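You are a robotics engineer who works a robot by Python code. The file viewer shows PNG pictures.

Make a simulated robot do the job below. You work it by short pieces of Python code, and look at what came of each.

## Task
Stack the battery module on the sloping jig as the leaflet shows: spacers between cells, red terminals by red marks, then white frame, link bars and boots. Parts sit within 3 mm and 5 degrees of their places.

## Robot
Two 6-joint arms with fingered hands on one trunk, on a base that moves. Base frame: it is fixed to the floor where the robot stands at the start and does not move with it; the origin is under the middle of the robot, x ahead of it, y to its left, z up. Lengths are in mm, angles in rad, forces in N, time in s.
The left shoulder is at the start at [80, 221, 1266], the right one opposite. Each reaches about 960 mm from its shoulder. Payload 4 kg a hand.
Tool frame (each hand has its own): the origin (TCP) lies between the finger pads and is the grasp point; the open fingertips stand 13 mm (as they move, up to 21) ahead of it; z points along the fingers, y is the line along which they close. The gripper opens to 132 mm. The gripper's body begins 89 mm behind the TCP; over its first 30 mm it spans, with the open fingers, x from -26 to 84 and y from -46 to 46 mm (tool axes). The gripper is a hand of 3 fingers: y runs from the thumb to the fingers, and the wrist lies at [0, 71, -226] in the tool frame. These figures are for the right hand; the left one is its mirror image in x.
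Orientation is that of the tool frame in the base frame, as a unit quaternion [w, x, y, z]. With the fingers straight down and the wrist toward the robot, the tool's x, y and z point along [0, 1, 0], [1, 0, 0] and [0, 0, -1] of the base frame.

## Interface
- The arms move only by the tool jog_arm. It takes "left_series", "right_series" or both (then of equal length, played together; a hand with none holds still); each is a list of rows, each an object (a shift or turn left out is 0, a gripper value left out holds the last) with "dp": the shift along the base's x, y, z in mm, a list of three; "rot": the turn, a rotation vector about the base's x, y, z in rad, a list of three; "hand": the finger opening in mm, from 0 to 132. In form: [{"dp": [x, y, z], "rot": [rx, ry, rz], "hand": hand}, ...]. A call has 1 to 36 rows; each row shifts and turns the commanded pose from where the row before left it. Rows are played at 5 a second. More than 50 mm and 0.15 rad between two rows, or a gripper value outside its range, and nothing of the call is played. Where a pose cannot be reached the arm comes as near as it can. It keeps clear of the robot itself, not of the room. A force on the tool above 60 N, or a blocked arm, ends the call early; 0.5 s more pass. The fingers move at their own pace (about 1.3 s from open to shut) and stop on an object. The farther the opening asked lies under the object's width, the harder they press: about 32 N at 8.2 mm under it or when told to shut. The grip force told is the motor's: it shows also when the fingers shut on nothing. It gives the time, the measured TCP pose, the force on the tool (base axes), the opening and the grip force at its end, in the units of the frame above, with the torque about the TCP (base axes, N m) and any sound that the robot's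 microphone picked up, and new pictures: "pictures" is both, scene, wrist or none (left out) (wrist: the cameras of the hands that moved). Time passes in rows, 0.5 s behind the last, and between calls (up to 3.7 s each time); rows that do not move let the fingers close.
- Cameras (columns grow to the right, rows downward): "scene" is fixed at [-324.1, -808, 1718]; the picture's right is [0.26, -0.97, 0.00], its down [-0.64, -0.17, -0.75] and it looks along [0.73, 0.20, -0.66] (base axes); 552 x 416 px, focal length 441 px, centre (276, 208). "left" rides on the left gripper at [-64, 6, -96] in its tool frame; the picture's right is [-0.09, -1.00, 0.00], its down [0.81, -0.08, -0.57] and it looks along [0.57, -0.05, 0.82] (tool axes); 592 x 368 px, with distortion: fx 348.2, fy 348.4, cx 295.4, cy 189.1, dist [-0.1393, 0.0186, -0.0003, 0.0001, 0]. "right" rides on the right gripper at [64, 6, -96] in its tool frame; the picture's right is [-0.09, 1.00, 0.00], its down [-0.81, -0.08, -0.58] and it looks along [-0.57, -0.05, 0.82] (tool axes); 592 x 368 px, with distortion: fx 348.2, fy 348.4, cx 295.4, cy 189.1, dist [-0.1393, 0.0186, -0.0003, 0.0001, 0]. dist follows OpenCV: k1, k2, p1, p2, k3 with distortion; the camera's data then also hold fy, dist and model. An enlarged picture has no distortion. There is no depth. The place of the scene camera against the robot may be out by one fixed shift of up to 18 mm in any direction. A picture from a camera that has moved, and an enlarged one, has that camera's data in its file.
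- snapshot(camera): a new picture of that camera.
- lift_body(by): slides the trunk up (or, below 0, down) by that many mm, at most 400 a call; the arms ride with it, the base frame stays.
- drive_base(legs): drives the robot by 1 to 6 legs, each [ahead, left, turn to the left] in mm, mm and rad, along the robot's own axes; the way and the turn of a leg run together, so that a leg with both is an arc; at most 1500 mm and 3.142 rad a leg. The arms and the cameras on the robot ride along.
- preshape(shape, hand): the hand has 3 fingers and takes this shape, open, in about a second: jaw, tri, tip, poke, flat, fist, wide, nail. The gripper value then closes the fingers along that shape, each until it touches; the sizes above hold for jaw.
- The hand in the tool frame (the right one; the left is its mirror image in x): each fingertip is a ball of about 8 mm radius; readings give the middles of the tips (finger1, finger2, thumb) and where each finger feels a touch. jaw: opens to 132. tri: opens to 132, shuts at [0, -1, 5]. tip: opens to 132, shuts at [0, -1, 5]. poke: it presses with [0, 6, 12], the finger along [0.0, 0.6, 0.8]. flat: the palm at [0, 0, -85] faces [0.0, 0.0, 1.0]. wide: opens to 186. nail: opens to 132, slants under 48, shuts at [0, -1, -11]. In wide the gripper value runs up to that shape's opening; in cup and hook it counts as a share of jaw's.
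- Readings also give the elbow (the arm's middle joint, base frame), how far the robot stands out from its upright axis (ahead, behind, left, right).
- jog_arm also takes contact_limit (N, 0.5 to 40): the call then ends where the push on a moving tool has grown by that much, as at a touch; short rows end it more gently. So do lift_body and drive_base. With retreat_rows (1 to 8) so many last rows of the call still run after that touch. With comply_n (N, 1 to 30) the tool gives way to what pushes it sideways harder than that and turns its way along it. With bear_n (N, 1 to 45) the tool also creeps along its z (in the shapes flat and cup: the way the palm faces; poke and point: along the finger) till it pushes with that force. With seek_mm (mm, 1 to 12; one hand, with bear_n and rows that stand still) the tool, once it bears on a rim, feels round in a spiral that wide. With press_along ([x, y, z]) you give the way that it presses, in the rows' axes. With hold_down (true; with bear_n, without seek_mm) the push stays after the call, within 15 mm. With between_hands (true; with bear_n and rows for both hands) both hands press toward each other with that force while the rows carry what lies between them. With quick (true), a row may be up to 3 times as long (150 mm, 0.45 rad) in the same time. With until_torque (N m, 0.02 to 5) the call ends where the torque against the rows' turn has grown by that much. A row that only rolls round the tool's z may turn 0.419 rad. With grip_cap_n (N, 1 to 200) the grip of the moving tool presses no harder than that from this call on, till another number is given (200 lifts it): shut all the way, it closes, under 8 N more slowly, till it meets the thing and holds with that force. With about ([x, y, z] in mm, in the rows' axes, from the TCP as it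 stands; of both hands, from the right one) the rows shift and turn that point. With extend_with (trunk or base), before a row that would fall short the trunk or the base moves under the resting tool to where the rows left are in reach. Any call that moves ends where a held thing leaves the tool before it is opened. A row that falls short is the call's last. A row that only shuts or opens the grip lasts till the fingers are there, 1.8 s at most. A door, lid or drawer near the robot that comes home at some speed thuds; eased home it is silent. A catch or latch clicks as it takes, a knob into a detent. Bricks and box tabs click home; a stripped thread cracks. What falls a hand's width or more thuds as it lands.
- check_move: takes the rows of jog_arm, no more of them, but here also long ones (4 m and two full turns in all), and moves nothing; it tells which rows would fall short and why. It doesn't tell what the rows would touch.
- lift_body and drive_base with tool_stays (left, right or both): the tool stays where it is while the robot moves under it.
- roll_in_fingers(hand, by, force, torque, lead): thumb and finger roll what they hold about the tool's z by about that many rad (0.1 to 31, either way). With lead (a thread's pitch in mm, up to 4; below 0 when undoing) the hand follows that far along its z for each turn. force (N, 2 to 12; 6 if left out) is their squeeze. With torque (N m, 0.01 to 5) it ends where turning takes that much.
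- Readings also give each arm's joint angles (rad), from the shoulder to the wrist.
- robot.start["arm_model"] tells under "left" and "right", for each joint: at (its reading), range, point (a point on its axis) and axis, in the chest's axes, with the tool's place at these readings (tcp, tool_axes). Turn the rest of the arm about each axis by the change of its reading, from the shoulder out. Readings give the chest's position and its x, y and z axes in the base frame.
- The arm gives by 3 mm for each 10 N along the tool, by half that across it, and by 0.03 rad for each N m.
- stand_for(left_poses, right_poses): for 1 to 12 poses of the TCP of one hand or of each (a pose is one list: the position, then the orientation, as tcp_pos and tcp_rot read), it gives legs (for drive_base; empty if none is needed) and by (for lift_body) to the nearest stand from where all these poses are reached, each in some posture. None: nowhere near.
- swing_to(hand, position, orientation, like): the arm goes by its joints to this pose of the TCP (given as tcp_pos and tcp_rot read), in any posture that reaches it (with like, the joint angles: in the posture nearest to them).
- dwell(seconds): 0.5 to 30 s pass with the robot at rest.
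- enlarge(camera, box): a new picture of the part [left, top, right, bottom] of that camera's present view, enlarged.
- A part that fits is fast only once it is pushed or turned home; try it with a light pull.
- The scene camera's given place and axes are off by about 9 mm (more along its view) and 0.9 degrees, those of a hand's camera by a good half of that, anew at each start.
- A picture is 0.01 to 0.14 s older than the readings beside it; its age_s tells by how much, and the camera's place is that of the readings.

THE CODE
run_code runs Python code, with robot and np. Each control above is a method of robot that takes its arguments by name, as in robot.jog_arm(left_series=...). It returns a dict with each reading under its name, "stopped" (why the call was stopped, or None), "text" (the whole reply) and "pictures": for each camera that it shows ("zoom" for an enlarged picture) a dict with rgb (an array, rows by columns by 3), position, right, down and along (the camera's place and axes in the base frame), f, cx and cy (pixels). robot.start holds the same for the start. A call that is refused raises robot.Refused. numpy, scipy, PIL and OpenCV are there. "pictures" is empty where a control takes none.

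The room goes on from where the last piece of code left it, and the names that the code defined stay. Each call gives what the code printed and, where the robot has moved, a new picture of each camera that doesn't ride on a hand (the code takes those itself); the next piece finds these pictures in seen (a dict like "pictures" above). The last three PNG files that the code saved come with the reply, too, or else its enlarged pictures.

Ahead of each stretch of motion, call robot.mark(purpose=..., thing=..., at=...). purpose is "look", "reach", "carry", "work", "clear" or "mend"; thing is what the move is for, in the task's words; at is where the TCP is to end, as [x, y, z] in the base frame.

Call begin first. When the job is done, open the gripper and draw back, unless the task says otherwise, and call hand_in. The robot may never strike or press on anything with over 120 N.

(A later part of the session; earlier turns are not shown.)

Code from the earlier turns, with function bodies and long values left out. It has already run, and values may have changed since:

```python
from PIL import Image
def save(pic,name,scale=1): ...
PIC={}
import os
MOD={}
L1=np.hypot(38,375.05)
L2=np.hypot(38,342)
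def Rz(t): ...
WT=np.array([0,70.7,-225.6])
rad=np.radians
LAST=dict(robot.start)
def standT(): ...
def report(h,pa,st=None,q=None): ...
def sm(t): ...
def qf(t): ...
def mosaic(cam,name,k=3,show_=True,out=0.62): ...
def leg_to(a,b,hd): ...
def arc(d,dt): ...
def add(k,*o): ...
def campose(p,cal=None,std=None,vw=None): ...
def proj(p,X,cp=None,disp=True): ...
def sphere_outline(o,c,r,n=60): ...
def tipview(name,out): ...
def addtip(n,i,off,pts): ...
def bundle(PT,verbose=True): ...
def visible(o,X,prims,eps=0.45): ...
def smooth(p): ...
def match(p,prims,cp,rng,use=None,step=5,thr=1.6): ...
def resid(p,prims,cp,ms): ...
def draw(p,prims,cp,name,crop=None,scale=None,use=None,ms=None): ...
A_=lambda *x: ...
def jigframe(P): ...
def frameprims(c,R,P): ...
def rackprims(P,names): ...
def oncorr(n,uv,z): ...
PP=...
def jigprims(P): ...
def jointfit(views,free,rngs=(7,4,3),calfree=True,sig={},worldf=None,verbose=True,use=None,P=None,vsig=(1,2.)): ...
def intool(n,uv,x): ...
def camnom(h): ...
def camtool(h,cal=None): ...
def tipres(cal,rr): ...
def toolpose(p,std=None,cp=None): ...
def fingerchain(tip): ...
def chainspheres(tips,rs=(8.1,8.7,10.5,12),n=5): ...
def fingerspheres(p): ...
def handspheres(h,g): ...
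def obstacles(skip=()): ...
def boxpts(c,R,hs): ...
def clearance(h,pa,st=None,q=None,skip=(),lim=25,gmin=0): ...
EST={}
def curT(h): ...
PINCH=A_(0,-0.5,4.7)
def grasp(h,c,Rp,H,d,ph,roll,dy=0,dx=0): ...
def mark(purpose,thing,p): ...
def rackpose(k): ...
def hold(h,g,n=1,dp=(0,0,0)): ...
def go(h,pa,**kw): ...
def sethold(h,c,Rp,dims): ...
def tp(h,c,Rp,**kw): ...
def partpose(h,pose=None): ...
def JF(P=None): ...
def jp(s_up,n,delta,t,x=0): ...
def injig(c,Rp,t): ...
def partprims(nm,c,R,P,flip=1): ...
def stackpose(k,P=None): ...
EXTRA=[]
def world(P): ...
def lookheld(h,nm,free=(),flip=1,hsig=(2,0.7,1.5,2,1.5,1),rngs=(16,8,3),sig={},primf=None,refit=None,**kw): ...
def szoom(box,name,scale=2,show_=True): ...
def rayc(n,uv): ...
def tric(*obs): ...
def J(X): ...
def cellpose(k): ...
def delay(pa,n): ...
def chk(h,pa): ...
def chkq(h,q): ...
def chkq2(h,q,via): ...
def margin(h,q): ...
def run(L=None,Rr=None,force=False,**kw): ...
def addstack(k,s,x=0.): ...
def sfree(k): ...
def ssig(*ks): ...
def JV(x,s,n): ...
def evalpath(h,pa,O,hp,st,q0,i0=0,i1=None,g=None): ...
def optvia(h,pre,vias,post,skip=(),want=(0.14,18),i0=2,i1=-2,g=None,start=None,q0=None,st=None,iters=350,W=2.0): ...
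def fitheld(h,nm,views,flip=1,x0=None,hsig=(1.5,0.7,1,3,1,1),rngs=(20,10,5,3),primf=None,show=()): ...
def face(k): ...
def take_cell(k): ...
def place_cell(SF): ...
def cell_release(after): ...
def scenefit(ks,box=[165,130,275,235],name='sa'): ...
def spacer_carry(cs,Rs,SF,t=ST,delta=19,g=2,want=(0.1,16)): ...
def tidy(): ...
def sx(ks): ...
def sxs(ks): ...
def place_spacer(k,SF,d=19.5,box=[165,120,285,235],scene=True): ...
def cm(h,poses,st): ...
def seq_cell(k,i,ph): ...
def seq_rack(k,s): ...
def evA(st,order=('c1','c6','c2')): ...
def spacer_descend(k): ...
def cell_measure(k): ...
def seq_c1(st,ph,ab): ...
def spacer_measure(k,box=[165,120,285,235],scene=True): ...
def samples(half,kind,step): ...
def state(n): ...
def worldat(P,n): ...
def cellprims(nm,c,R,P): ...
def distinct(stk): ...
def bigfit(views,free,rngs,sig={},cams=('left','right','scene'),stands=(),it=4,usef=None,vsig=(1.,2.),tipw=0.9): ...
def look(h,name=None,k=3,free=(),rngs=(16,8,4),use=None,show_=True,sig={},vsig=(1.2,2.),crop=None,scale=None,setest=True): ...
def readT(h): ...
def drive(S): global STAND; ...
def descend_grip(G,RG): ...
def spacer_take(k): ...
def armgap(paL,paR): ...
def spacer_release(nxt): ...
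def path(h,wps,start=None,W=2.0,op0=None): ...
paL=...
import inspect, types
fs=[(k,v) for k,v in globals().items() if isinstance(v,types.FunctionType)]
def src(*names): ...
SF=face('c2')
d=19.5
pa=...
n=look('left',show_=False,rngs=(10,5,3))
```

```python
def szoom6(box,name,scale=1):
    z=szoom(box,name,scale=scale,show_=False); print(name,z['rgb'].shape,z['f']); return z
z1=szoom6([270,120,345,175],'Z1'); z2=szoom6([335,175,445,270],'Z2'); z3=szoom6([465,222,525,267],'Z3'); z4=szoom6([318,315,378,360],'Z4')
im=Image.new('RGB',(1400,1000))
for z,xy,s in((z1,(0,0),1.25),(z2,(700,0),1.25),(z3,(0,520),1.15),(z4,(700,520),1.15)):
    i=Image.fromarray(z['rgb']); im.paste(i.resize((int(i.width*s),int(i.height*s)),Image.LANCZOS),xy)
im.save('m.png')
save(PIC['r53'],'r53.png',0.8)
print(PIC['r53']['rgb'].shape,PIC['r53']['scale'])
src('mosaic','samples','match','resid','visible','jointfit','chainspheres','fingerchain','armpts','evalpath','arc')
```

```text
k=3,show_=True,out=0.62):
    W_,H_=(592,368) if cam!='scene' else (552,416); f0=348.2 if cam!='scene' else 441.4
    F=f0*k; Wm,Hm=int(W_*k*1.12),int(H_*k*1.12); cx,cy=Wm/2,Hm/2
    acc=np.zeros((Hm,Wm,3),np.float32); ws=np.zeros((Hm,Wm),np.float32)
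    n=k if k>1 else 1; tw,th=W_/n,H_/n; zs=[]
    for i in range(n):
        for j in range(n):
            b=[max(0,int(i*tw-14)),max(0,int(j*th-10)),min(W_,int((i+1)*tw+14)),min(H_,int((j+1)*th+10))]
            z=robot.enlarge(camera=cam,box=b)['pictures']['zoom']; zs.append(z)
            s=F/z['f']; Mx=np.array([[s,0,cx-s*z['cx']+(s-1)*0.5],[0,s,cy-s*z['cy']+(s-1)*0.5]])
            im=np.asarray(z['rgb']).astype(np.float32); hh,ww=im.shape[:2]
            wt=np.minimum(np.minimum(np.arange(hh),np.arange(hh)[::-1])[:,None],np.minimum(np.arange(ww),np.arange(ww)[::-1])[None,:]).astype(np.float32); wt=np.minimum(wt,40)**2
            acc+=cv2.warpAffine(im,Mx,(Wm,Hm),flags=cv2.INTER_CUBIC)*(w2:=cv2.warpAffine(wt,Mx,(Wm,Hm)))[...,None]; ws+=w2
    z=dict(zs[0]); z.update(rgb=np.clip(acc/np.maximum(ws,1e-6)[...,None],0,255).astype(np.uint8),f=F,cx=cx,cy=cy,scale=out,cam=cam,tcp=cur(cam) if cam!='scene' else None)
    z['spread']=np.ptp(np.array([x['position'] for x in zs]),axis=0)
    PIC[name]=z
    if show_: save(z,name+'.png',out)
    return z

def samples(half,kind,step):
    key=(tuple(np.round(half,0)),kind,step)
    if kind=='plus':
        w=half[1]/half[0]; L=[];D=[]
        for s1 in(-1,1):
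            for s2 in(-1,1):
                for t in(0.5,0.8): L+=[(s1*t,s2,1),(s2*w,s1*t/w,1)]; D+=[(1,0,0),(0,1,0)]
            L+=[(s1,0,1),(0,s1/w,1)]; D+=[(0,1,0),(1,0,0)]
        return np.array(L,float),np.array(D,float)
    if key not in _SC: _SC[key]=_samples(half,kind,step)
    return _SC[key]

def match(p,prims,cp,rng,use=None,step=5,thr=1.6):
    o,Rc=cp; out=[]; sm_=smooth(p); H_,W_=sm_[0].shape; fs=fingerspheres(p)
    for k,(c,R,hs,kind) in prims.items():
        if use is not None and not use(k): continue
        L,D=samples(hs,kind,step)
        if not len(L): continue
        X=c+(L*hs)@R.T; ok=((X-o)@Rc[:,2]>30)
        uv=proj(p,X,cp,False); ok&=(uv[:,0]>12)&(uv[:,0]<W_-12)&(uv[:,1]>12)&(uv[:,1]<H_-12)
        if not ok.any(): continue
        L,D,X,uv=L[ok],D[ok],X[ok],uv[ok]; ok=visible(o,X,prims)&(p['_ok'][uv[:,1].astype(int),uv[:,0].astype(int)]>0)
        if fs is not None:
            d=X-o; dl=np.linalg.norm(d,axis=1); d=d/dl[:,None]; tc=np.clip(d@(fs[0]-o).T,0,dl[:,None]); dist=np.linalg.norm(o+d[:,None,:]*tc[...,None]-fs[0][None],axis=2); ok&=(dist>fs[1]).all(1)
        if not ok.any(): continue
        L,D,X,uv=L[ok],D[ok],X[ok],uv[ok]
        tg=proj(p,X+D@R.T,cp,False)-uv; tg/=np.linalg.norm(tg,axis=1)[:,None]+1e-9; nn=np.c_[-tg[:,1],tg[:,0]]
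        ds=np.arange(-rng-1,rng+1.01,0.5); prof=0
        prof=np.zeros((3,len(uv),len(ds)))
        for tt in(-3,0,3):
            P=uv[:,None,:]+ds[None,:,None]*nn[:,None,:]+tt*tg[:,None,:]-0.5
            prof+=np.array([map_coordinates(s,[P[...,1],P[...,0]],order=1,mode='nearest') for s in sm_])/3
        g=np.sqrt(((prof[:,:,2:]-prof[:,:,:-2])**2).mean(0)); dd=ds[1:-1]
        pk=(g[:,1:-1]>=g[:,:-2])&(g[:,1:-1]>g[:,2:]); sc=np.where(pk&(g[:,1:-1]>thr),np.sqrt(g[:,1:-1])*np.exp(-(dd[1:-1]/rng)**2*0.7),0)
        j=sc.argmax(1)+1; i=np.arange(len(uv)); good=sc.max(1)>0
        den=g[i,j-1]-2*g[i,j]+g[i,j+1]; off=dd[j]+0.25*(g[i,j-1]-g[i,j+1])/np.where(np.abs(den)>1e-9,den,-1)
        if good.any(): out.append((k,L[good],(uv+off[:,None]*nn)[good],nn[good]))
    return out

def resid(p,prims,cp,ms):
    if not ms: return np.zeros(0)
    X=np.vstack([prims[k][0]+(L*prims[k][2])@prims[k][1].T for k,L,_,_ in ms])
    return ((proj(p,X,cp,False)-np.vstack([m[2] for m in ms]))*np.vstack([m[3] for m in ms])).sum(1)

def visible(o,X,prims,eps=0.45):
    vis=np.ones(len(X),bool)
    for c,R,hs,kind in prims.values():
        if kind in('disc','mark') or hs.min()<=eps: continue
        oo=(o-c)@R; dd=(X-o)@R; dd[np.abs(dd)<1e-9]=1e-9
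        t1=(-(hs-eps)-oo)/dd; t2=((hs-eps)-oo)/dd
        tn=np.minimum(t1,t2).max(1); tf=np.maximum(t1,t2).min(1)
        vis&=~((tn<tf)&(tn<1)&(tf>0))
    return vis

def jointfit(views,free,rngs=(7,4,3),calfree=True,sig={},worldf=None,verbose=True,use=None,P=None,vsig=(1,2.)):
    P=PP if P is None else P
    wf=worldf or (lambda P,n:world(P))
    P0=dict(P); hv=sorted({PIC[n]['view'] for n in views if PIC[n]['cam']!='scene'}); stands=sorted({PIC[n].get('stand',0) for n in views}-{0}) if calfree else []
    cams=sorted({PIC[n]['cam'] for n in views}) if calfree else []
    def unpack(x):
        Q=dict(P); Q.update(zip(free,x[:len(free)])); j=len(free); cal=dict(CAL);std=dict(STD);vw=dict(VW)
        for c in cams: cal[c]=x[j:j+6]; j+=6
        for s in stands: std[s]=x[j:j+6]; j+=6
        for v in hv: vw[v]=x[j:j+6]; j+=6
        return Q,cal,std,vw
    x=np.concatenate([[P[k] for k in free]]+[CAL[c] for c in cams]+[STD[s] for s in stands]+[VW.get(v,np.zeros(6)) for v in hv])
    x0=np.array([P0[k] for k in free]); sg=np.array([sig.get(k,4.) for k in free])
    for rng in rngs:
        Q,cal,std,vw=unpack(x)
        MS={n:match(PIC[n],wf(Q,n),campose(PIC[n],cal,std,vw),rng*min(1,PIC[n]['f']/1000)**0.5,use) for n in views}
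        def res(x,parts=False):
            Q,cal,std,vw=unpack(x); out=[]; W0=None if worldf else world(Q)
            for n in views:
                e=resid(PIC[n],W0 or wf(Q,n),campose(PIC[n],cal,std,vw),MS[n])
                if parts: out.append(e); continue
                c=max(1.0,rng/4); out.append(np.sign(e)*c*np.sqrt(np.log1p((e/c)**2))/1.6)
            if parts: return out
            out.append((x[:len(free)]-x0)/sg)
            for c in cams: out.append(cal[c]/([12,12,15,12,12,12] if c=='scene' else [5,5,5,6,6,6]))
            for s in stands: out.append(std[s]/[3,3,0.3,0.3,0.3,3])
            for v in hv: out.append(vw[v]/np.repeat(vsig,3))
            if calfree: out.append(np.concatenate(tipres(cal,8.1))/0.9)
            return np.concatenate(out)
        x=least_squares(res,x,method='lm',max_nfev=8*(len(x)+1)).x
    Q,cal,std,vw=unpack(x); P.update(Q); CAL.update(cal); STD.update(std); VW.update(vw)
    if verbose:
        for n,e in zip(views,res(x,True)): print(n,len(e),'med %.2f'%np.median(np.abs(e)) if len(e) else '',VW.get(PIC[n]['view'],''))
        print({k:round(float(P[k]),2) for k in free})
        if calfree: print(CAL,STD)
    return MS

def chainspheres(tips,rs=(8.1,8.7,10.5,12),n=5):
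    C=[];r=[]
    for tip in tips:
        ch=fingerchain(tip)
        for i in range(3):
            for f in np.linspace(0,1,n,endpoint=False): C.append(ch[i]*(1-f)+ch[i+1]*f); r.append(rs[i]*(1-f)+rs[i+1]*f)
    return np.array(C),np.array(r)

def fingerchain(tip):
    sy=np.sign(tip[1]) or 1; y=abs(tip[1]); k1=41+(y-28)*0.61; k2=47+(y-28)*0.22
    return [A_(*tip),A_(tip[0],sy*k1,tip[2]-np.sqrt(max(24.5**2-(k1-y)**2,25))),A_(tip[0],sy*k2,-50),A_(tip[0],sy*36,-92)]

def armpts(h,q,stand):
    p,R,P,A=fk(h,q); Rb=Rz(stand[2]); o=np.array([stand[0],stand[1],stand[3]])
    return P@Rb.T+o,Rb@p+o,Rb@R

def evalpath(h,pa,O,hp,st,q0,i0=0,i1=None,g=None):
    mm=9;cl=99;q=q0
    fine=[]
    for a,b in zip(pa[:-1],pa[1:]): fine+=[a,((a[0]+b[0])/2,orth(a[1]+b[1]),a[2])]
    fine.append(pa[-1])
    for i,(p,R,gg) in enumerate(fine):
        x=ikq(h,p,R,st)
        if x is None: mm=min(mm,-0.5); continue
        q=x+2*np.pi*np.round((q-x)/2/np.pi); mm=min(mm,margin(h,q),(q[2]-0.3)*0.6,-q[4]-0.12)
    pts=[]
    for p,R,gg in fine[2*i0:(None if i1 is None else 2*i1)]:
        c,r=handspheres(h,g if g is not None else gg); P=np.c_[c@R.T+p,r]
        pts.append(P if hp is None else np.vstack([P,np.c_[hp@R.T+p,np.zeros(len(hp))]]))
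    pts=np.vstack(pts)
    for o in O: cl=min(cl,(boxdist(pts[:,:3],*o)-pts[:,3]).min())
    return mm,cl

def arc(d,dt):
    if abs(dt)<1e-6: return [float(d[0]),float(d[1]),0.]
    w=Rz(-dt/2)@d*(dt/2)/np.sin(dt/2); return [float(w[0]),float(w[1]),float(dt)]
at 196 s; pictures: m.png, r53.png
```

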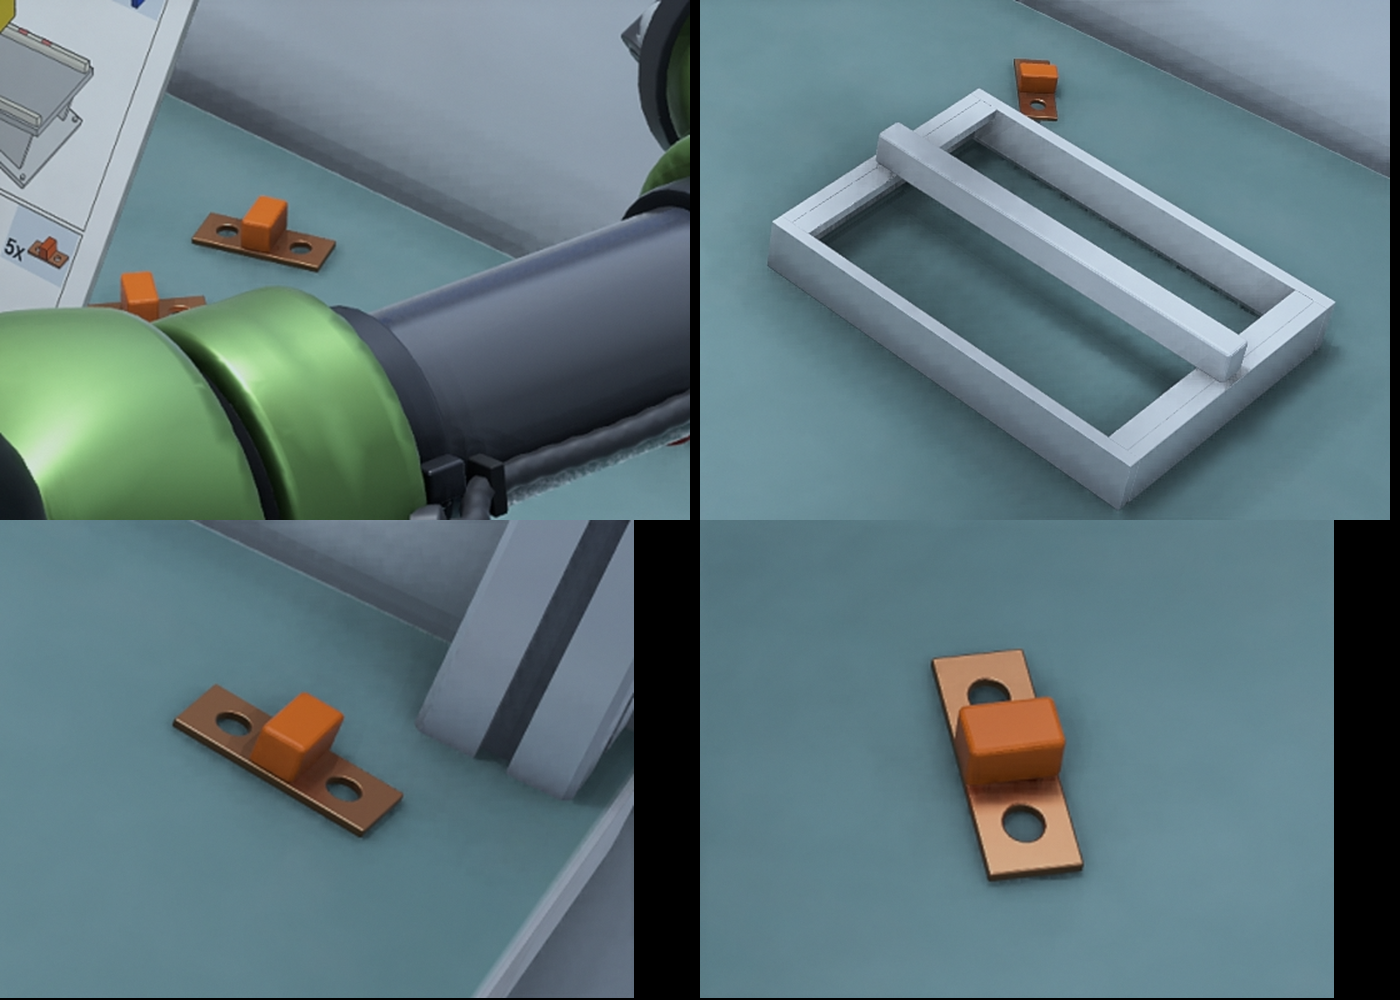

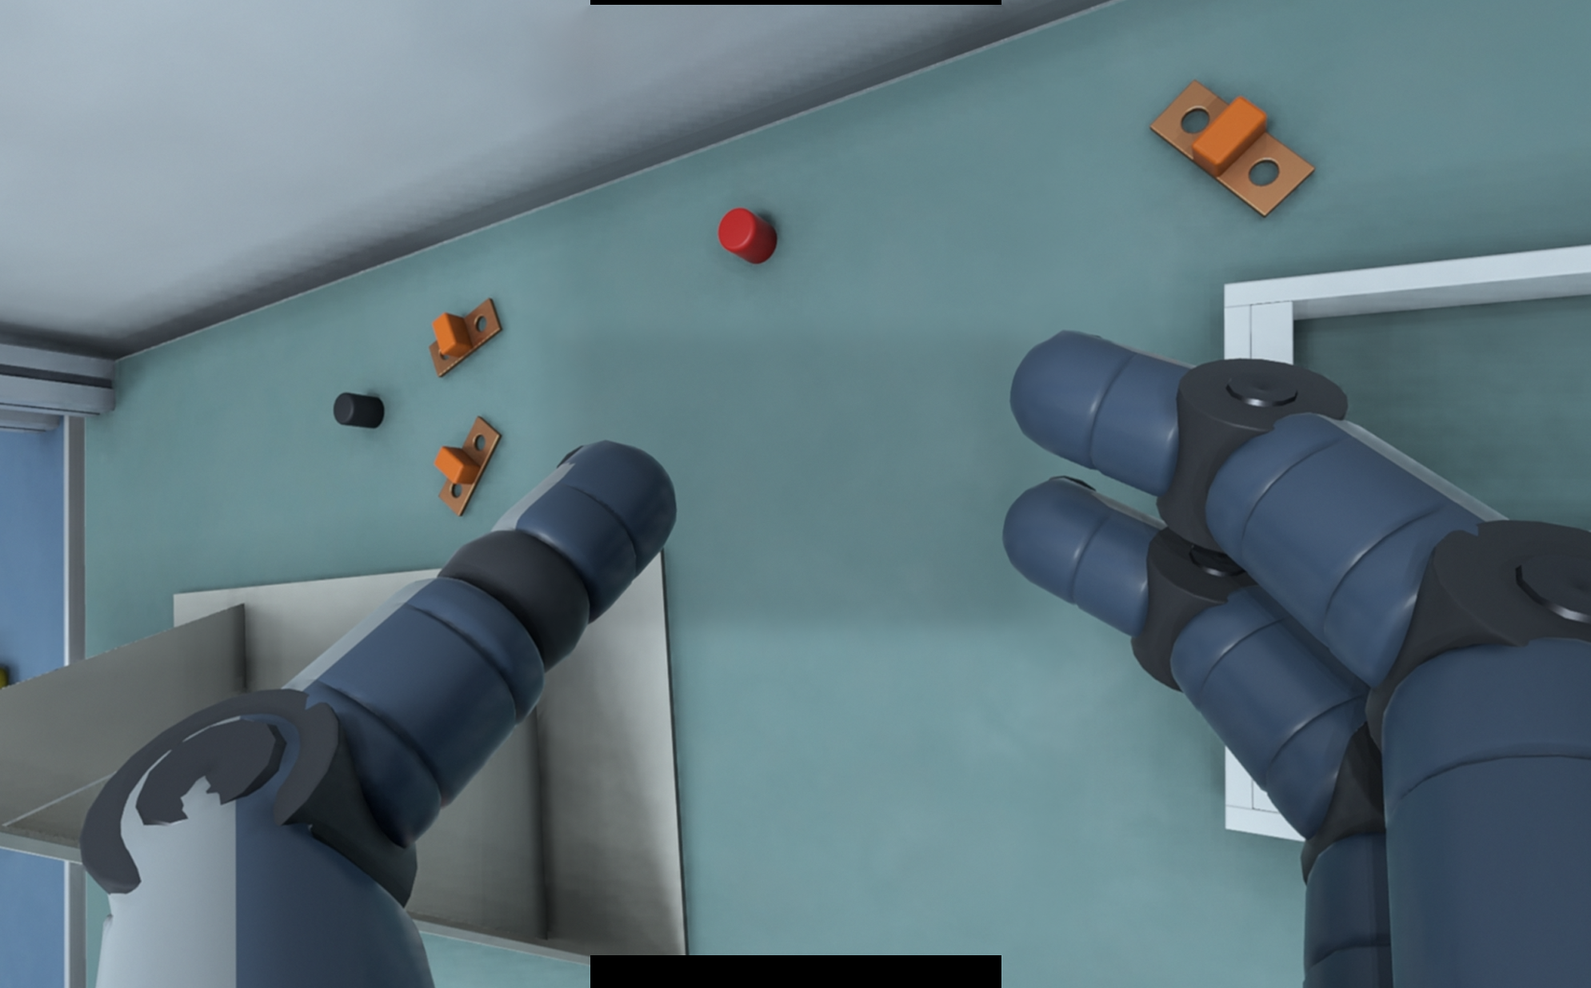

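```python
zt=PP['zt']
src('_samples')
def oc(n,uv,z,s):  # pixel in a display of scale s
    k=PIC[n].get('scale',1)/s; return oncorr(n,(uv[0]*k,uv[1]*k),z)
H={}
H['b1']=[oc('Z1',(228,231),zt+3,1.25),oc('Z1',(301,247),zt+3,1.25)]
H['b2']=[oc('r53',(456,490),zt+3,0.8),oc('r53',(480,442),zt+3,0.8)]
H['b3']=[oc('r53',(1195,120),zt+3,0.8),oc('r53',(1264,172),zt+3,0.8)]
H['b4']=[oc('Z3',(233,723-520),zt+3,1.15),oc('Z3',(344,789-520),zt+3,1.15)]
H['b5']=[oc('Z4',(989-700,693-520),zt+3,1.15),oc('Z4',(1024-700,823-520),zt+3,1.15)]
for k,(p,q) in H.items():
    c=(p+q)/2; y=np.degrees(np.arctan2(q[1]-p[1],q[0]-p[0])); print(k,c.round(1),round(y,1),np.linalg.norm(q-p).round(1)); PP.update({k+'_a':c[0],k+'_b':c[1],k+'_yaw':(y-90+90)%180-90})
print('b1 r',oc('r53',(481,324),zt+3,0.8),oc('r53',(444,355),zt+3,0.8))
for k,uv in(('kr',(739,232)),('kk',(344,409))):
    c=oc('r53',uv,zt+20,0.8); print(k,c); PP.update({k+'_a':c[0],k+'_b':c[1]})
print('foot',oc('r53',(174,595),zt+3,0.8),oc('r53',(662,552),zt+3,0.8),oc('r53',(686,950),zt+3,0.8))
print('strut',oc('r53',(244,604),zt+3,0.8),oc('r53',(546,938),zt+3,0.8),oc('r53',(537,708),zt+3,0.8))
print('wall',oc('r53',(117,359),zt,0.8),oc('r53',(1115,0),zt,0.8),'post L',oc('r53',(113,410),zt,0.8))
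print('post R',oc('Z3',(417,728-520),zt,1.15),oc('Z3',(573,798-520),zt,1.15),oc('Z3',(455,640-520),zt,1.15), 'table right edge',oc('Z3',(475,995-520),zt,1.15))
PP.update(b_l=55.,b_w=22.,b_t=3.,b_hr=4.7,b_hp=15.,b_gl=12.,b_gw=20.,b_gh=18.,k_r=8.,k_h=20.)
def barprims(nm,c,R,P):
    """c: middle of the underside; y along the bar"""
    f=lambda x,y,z:c+R@A_(x,y,z)
    d={nm:(f(0,0,P['b_t']/2),R,A_(P['b_w'],P['b_l'],P['b_t'])/2,'box'),nm+'_g':(f(0,0,P['b_t']+P['b_gh']/2),R,A_(P['b_gw'],P['b_gl'],P['b_gh'])/2,'box')}
    for sg in(1,-1): d[nm+'_h%d'%sg]=(f(0,sg*P['b_hp'],P['b_t']),R,A_(P['b_hr'],P['b_hr'],0),'disc')
    return d
def bootprims(nm,c,R,P):
    f=lambda x,y,z:c+R@A_(x,y,z); r=P['k_r']
    return {nm+'_top':(f(0,0,P['k_h']),R,A_(r,r,0),'disc'),nm+'_bot':(f(0,0,0),R,A_(r,r,0),'disc'),nm:(f(0,0,P['k_h']/2),R,A_(r*0.82,r*0.82,P['k_h']/2),'occ')}
LOOSE=['b1','b2','b3','b4','b5','kr','kk']
def loosepose(k,P=None):
    P=P or PP; return A_(P[k+'_a'],P[k+'_b'],P['zt']),Rz(rad(P.get(k+'_yaw',0.)))
def looseprims(P):
    d={}
    for k in LOOSE: d.update((barprims if k[0]=='b' else bootprims)(k,*loosepose(k,P),P))
    return d
for k in H: print(k,PP[k+'_yaw'])
```

```text
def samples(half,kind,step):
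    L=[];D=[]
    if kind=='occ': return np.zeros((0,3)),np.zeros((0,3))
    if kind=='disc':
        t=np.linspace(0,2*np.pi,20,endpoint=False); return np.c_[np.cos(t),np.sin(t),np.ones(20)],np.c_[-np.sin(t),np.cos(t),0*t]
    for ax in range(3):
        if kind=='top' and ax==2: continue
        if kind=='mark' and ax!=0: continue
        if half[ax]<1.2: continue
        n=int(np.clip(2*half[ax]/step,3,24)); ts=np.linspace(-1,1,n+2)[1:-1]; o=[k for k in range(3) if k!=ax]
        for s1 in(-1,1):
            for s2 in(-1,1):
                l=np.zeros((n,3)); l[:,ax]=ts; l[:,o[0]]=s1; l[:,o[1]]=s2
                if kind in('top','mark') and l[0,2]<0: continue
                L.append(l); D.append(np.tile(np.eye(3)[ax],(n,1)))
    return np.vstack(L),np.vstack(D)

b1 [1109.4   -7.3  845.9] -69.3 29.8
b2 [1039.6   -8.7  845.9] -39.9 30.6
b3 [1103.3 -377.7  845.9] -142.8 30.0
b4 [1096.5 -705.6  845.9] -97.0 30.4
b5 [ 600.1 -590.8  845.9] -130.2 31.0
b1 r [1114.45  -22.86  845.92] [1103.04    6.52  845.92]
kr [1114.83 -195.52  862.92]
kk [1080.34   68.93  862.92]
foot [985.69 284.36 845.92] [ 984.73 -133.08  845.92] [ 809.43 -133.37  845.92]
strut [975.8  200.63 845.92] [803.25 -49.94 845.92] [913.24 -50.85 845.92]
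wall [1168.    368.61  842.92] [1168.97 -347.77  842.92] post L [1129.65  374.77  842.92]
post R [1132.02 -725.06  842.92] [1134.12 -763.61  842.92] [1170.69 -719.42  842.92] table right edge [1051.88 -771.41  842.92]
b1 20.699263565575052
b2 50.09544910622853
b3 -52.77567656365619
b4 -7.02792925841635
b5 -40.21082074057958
at 196 s; pictures: none, as the robot has not moved
```

```python
EXTRA[:]=[looseprims]
print([ (k,v['cam'],v['rgb'].shape,round(v['f'])) for k,v in PIC.items() if v['cam']=='scene'])
isl=lambda k:k[:2] in LOOSE or k.startswith('fr_')
free=[b+s for b in('b1','b2','b3','b4','b5') for s in('_a','_b','_yaw')]+['kr_a','kr_b','kk_a','kk_b','b_l','b_w','b_t','b_hr','b_hp','b_gl','b_gw','b_gh','k_r','k_h','f_a','f_b','f_yaw']
vs=['r53','Z2','Z3','Z4','Sfar'] 
wf=lambda P,n:{**looseprims(P),**frameprims(A_(P['f_a'],P['f_b'],P['zt']),Rz(rad(P['f_yaw'])),P)}
jointfit(vs,free,rngs=(9,6,4,3),calfree=False,worldf=wf,use=isl)
W=wf(PP,0)
ims=[]
for n,crop,s in(('r53',(380,230,1020,680),1.3),('r53',(1400,70,1700,300),2),('Z4',(170,90,390,340),2.2),('Z3',(130,120,380,300),2.2),('Sfar',(20,30,360,200),2.2)):
    draw(PIC[n],W,campose(PIC[n]),'t',crop,s); ims.append(Image.open('t.png').copy())
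im=Image.new('RGB',(1800,1150)); 
for i,xy in zip(ims,((0,0),(850,0),(0,590),(500,590),(1050,590))): im.paste(i,xy)
im.save('m.png'); import os; os.remove('t.png')
```

```text
Traceback (most recent call last):
  File "code112", line 3, in <module>
    print([ (k,v['cam'],v['rgb'].shape,round(v['f'])) for k,v in PIC.items() if v['cam']=='scene'])
                                                                                ~^^^^^^^
KeyError: 'cam'
at 196 s; pictures: none, as the robot has not moved
```

```python
print([ (k,v.get('cam'),v['rgb'].shape,round(v['f'])) for k,v in PIC.items() if k[0] in 'SZ'])
isl=lambda k:k[:2] in LOOSE or k.startswith('fr_')
free=[b+s for b in('b1','b2','b3','b4','b5') for s in('_a','_b','_yaw')]+['kr_a','kr_b','kk_a','kk_b','b_l','b_w','b_t','b_hr','b_hp','b_gl','b_gw','b_gh','k_r','k_h','f_a','f_b','f_yaw']
szoom6([278,132,318,162],'Z1')
vs=['r53','Z1','Z2','Z3','Z4'] 
wf=lambda P,n:{**looseprims(P),**frameprims(A_(P['f_a'],P['f_b'],P['zt']),Rz(rad(P['f_yaw'])),P)}
jointfit(vs,free,rngs=(9,6,4,3),calfree=False,worldf=wf,use=isl)
W=wf(PP,0)
def panel(items,W,size=(1800,1150),name='m.png'):
    import os
    im=Image.new('RGB',size)
    for n,crop,s,xy in items:
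        draw(PIC[n],W,campose(PIC[n]),'t',crop,s); im.paste(Image.open('t.png').copy(),xy)
    im.save(name); os.remove('t.png')
panel((('r53',(380,230,1020,680),1.3,(0,0)),('r53',(1400,70,1700,300),2,(850,0)),('Z4',(170,90,390,340),2.2,(0,590)),('Z3',(130,120,380,300),2.2,(500,590)),('Z1',None,1.3,(1050,590))),W)
```

```text
[('Sjig', 'scene', (416, 552, 3), 1530), ('Srack', 'scene', (416, 552, 3), 2030), ('Sfar', 'scene', (416, 552, 3), 1740), ('Sframe', 'scene', (416, 552, 3), 1218), ('Snear', 'scene', (416, 552, 3), 1266), ('S', 'scene', (416, 552, 3), 441), ('S6', 'scene', (2496, 3312, 3), 2648), ('Z1', 'scene', (416, 552, 3), 3249), ('Z2', 'scene', (416, 552, 3), 1933), ('Z3', 'scene', (416, 552, 3), 4061), ('Z4', 'scene', (416, 552, 3), 4061)]
Z1 (416, 552, 3) 6091.1
r53 411 med 0.45 [ 0.18  0.27 -0.99 -0.94 -0.11  1.56]
Z1 142 med 0.44 
Z2 473 med 0.29 
Z3 102 med 0.28 
Z4 95 med 0.89 
{'b1_a': 1109.71, 'b1_b': -6.76, 'b1_yaw': 19.94, 'b2_a': 1039.28, 'b2_b': -6.6, 'b2_yaw': 50.57, 'b3_a': 1103.12, 'b3_b': -377.53, 'b3_yaw': -52.88, 'b4_a': 1096.97, 'b4_b': -705.76, 'b4_yaw': -6.58, 'b5_a': 600.09, 'b5_b': -590.9, 'b5_yaw': -40.02, 'kr_a': 1116.83, 'kr_b': -193.09, 'kk_a': 1081.02, 'kk_b': 72.74, 'b_l': 51.66, 'b_w': 19.75, 'b_t': 2.34, 'b_hr': 4.19, 'b_hp': 15.09, 'b_gl': 11.24, 'b_gw': 19.85, 'b_gh': 12.61, 'k_r': 8.98, 'k_h': 18.99, 'f_a': 956.11, 'f_b': -473.24, 'f_yaw': -5.79}
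at 196 s; pictures: m.png
```

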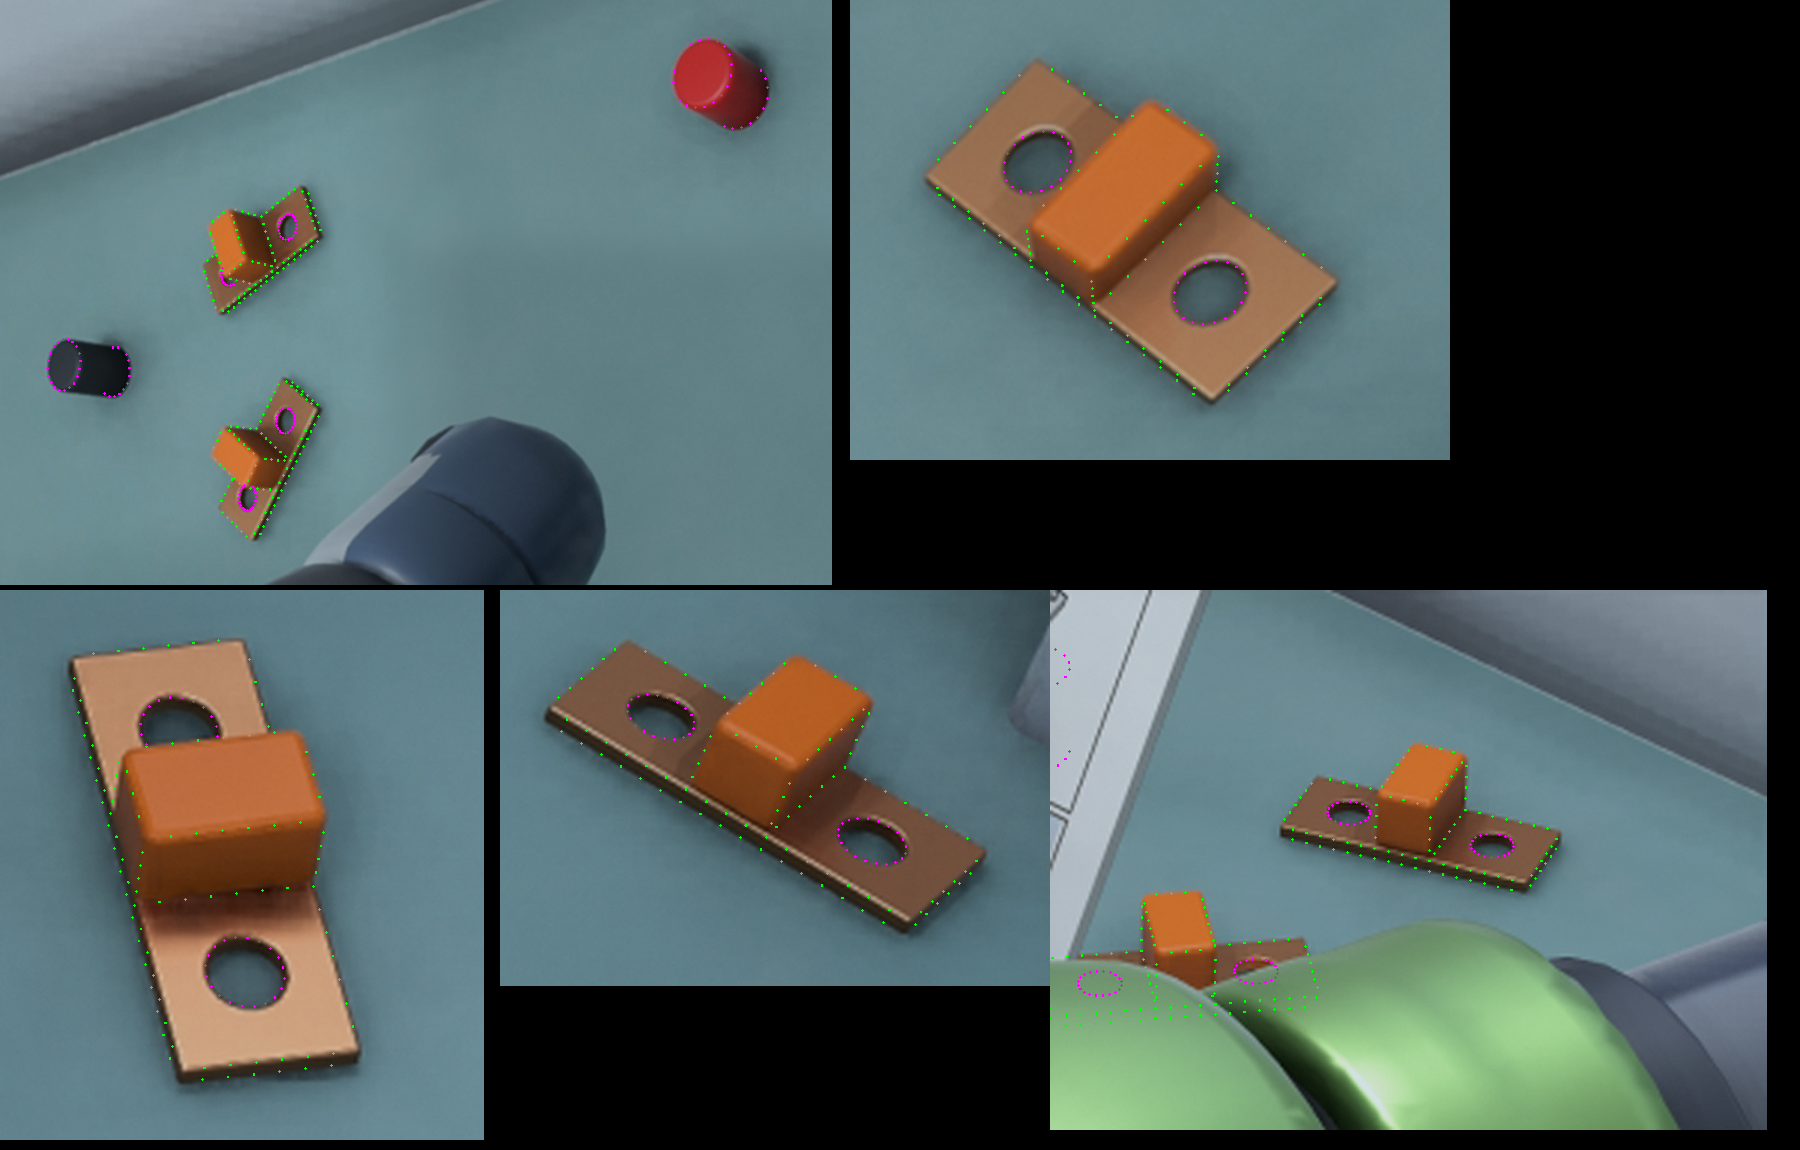

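```python
print({k:v for k,v in LAST.items() if 'stand' in k or 'out' in k or 'ahead' in k}); print(list(LAST.keys()))
print({h:MOD[h]['rng'].tolist() for h in MOD},L1,L2,WT,PINCH)
z=szoom([0,150,300,416],'Zr',scale=2)
save(PIC['l55'],'l55.png',0.7)
S=PIC['S6']; Image.fromarray(S['rgb']).crop((950,330,1900,1150)).save('leaf.png'); print(S.get('scale'))
```

```text
{'stands out': [683.0, 290.0, 317.0, 596.0], "left joints allow a turn about the tool's z of": [1.396, -0.873], 'right hand out of reach, approached as far as the arm can': "row 3 (row 3: the arm would meet the robot's body; short by 14.0 mm and 0.017 rad)", "right joints allow a turn about the tool's z of": [1.396, -4.363]}
['stopped', 'text', 'time_s', 'left_tcp_pos', 'left_tcp_rot', 'left_ft_force', 'left_moment', 'left_opening', 'left_gripper_force', 'left_shape', 'left_fingertips', 'left_joint angles', 'left_elbow', 'right_tcp_pos', 'right_tcp_rot', 'right_ft_force', 'right_moment', 'right_opening', 'right_gripper_force', 'right_shape', 'right_fingertips', 'right_joint angles', 'right_elbow', 'trunk travel left (down, up)', 'robot x, y, heading', 'stands out', 'chest position', 'chest axes', 'pictures', 'arm_model', "left joints allow a turn about the tool's z of", 'left_touch', 'stopped in row 5 (left hand)', 'stopped in row 4 (left hand)', 'stopped in row 6 (left hand)', 'stopped in row 7 (left hand)', 'right hand out of reach, approached as far as the arm can', "right joints allow a turn about the tool's z of", 'left_mean force', 'right_mean force', 'right_touch', 'stopped in row 7 (right hand)', 'stopped in row 8 (left hand)']
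{'left': [[-1.8675, 1.8675], [-1.15192, 2.16421], [0.03491, 2.56563], [-2.86234, 2.86234], [-2.00713, 2.00713], [-3.00197, 3.00197]], 'right': [[-1.8675, 1.8675], [-1.15192, 2.16421], [0.03491, 2.56563], [-2.86234, 2.86234], [-2.00713, 2.00713], [-3.00197, 3.00197]]} 376.9701612860095 344.1046352492218 [   0.    70.7 -225.6] [ 0.  -0.5  4.7]
1
at 196 s; pictures: Zr.png, l55.png, leaf.png
```

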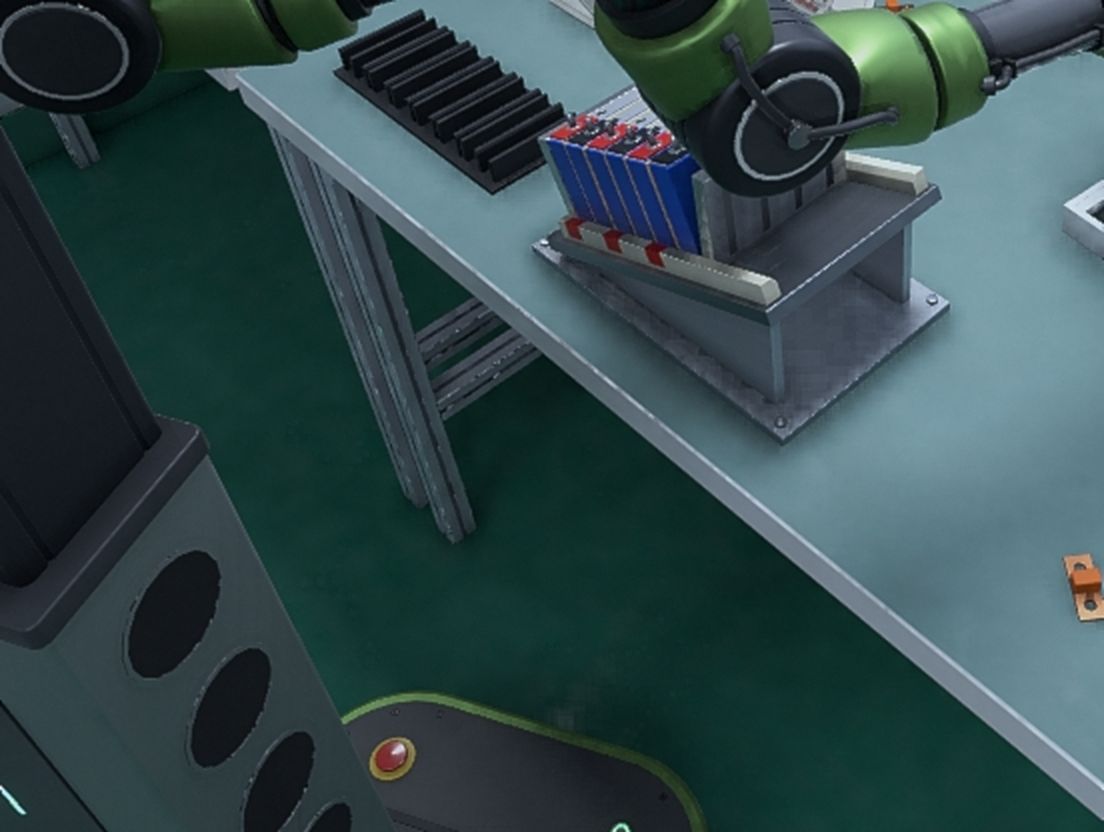

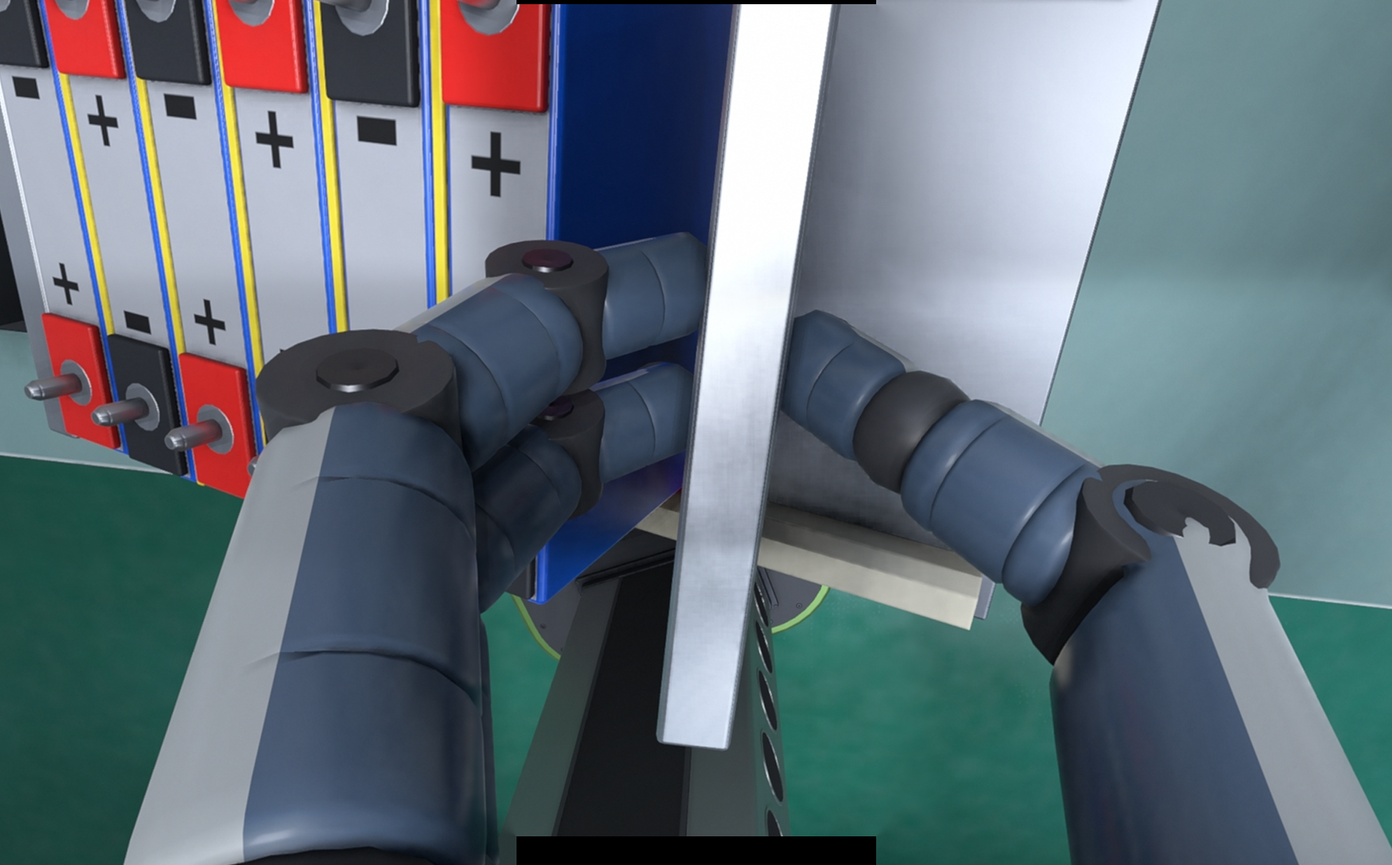

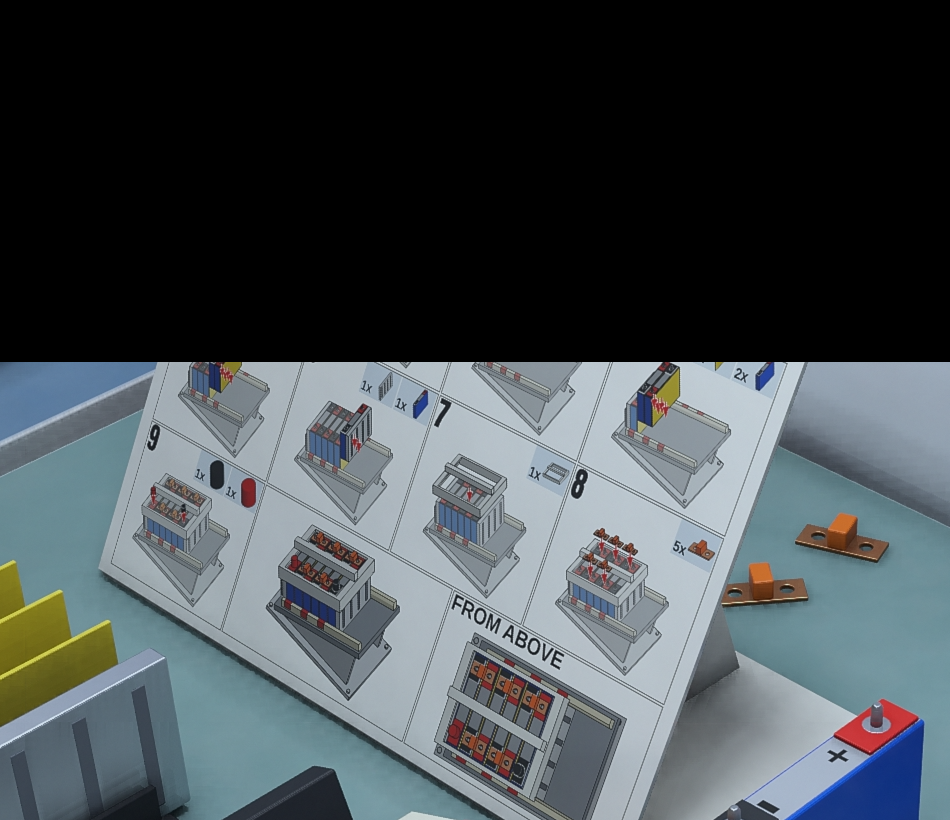

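```python
st=standT(); print(st)
def torob(p,st=None):
    st=st or standT(); return Rz(-st[2])@(p-A_(st[0],st[1],0))
for z in(600,800,1000,1100): print(z,'front right edge (scene)',torob(oc('Zr',(208,458),z,2)).round(),torob(oc('Zr',(395,832),z-500,2)).round(),'rear right',torob(oc('Zr',(45,645),z,2)).round())
for z in(200,250,300,700): print(z,'front left (l55)',torob(oc('l55',(582,587),z,0.7)).round(),torob(oc('l55',(503,835),z+450,0.7)).round())
for z in(150,200,250): print('base',z,[torob(oc('Zr',uv,z,2)).round() for uv in((345,718),(420,694),(660,762),(702,825))])
print('legs',oc('Zr',(458,541),0,2),oc('Zr',(418,508),0,2))
S0=PIC['S']; 
L=lambda n,uv,s:rayc(n,(uv[0]*PIC[n].get('scale',1)/s,uv[1]*PIC[n].get('scale',1)/s))
def onb(n,uv,s,b):
    o,d=L(n,uv,s); return o+d*(b-o[1])/d[1]
szoom([190,55,310,145],'Zl',scale=2)
print('bottom left',oc('S6',(950+99,330+568),zt,1))
```

```text
(np.float64(191.4746160981513), np.float64(-180.7045140279168), np.float64(0.4544634219465084), np.float64(1576.5))
600 front right edge (scene) [240. 313. 600.] [132. 166. 100.] rear right [ 25. 320. 600.]
800 front right edge (scene) [127. 153. 800.] [ 68.  75. 300.] rear right [-49. 159. 800.]
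1000 front right edge (scene) [  15.   -6. 1000.] [  4. -17. 500.] rear right [-122.   -2. 1000.]
1100 front right edge (scene) [ -41.  -86. 1100.] [-28. -62. 600.] rear right [-159.  -82. 1100.]
200 front left (l55) [-102.  158.  200.] [-101.  149.  650.]
250 front left (l55) [-76. 137. 250.] [-53. 109. 700.]
300 front left (l55) [-50. 115. 300.] [ -5.  70. 750.]
700 front left (l55) [158. -57. 700.] [ 382. -244. 1150.]
base 150 [array([216., 272., 150.]), array([269., 203., 150.]), array([ 276., -107.,  150.]), array([ 223., -181.,  150.])]
base 200 [array([197., 245., 200.]), array([248., 178., 200.]), array([ 255., -122.,  200.]), array([ 204., -193.,  200.])]
base 250 [array([178., 218., 250.]), array([227., 153., 250.]), array([ 234., -136.,  250.]), array([ 184., -205.,  250.])]
legs [538.51 377.45   0.  ] [531.11 469.22   0.  ]
bottom left [798.15 295.23 842.92]
at 196 s; pictures: Zl.png
```

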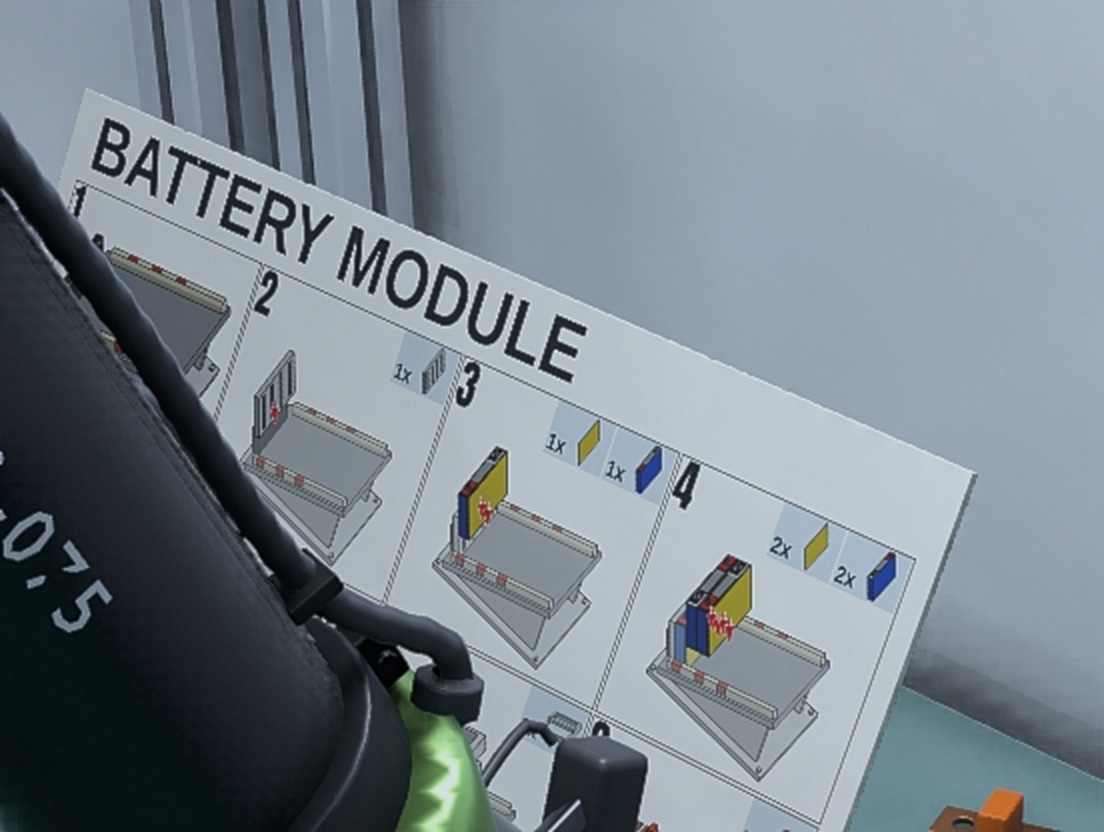

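```python
tl=onb('Zl',(87,88),2,295); print('top left',tl); print('top right',oc('Zl',(975,473),tl[2],2), 'right edge low',oc('S6',(950+648,330+820),zt+8,1))
print('r53 board edge',[oc('r53',uv,z,0.8) for uv,z in(((0,850),1000),((590,962),860))])
S0=PIC['S']; Image.fromarray(S0['rgb']).resize((1104,832),Image.LANCZOS).save('s0.png')
```

```text
top left [ 948.5  295.  1103.9]
top right [ 948.88 -127.26 1103.9 ] right edge low [ 841.03 -109.23  850.92]
r53 board edge [array([ 880.41,  100.72, 1000.  ]), array([803.12, -89.08, 860.  ])]
at 196 s; pictures: s0.png
```

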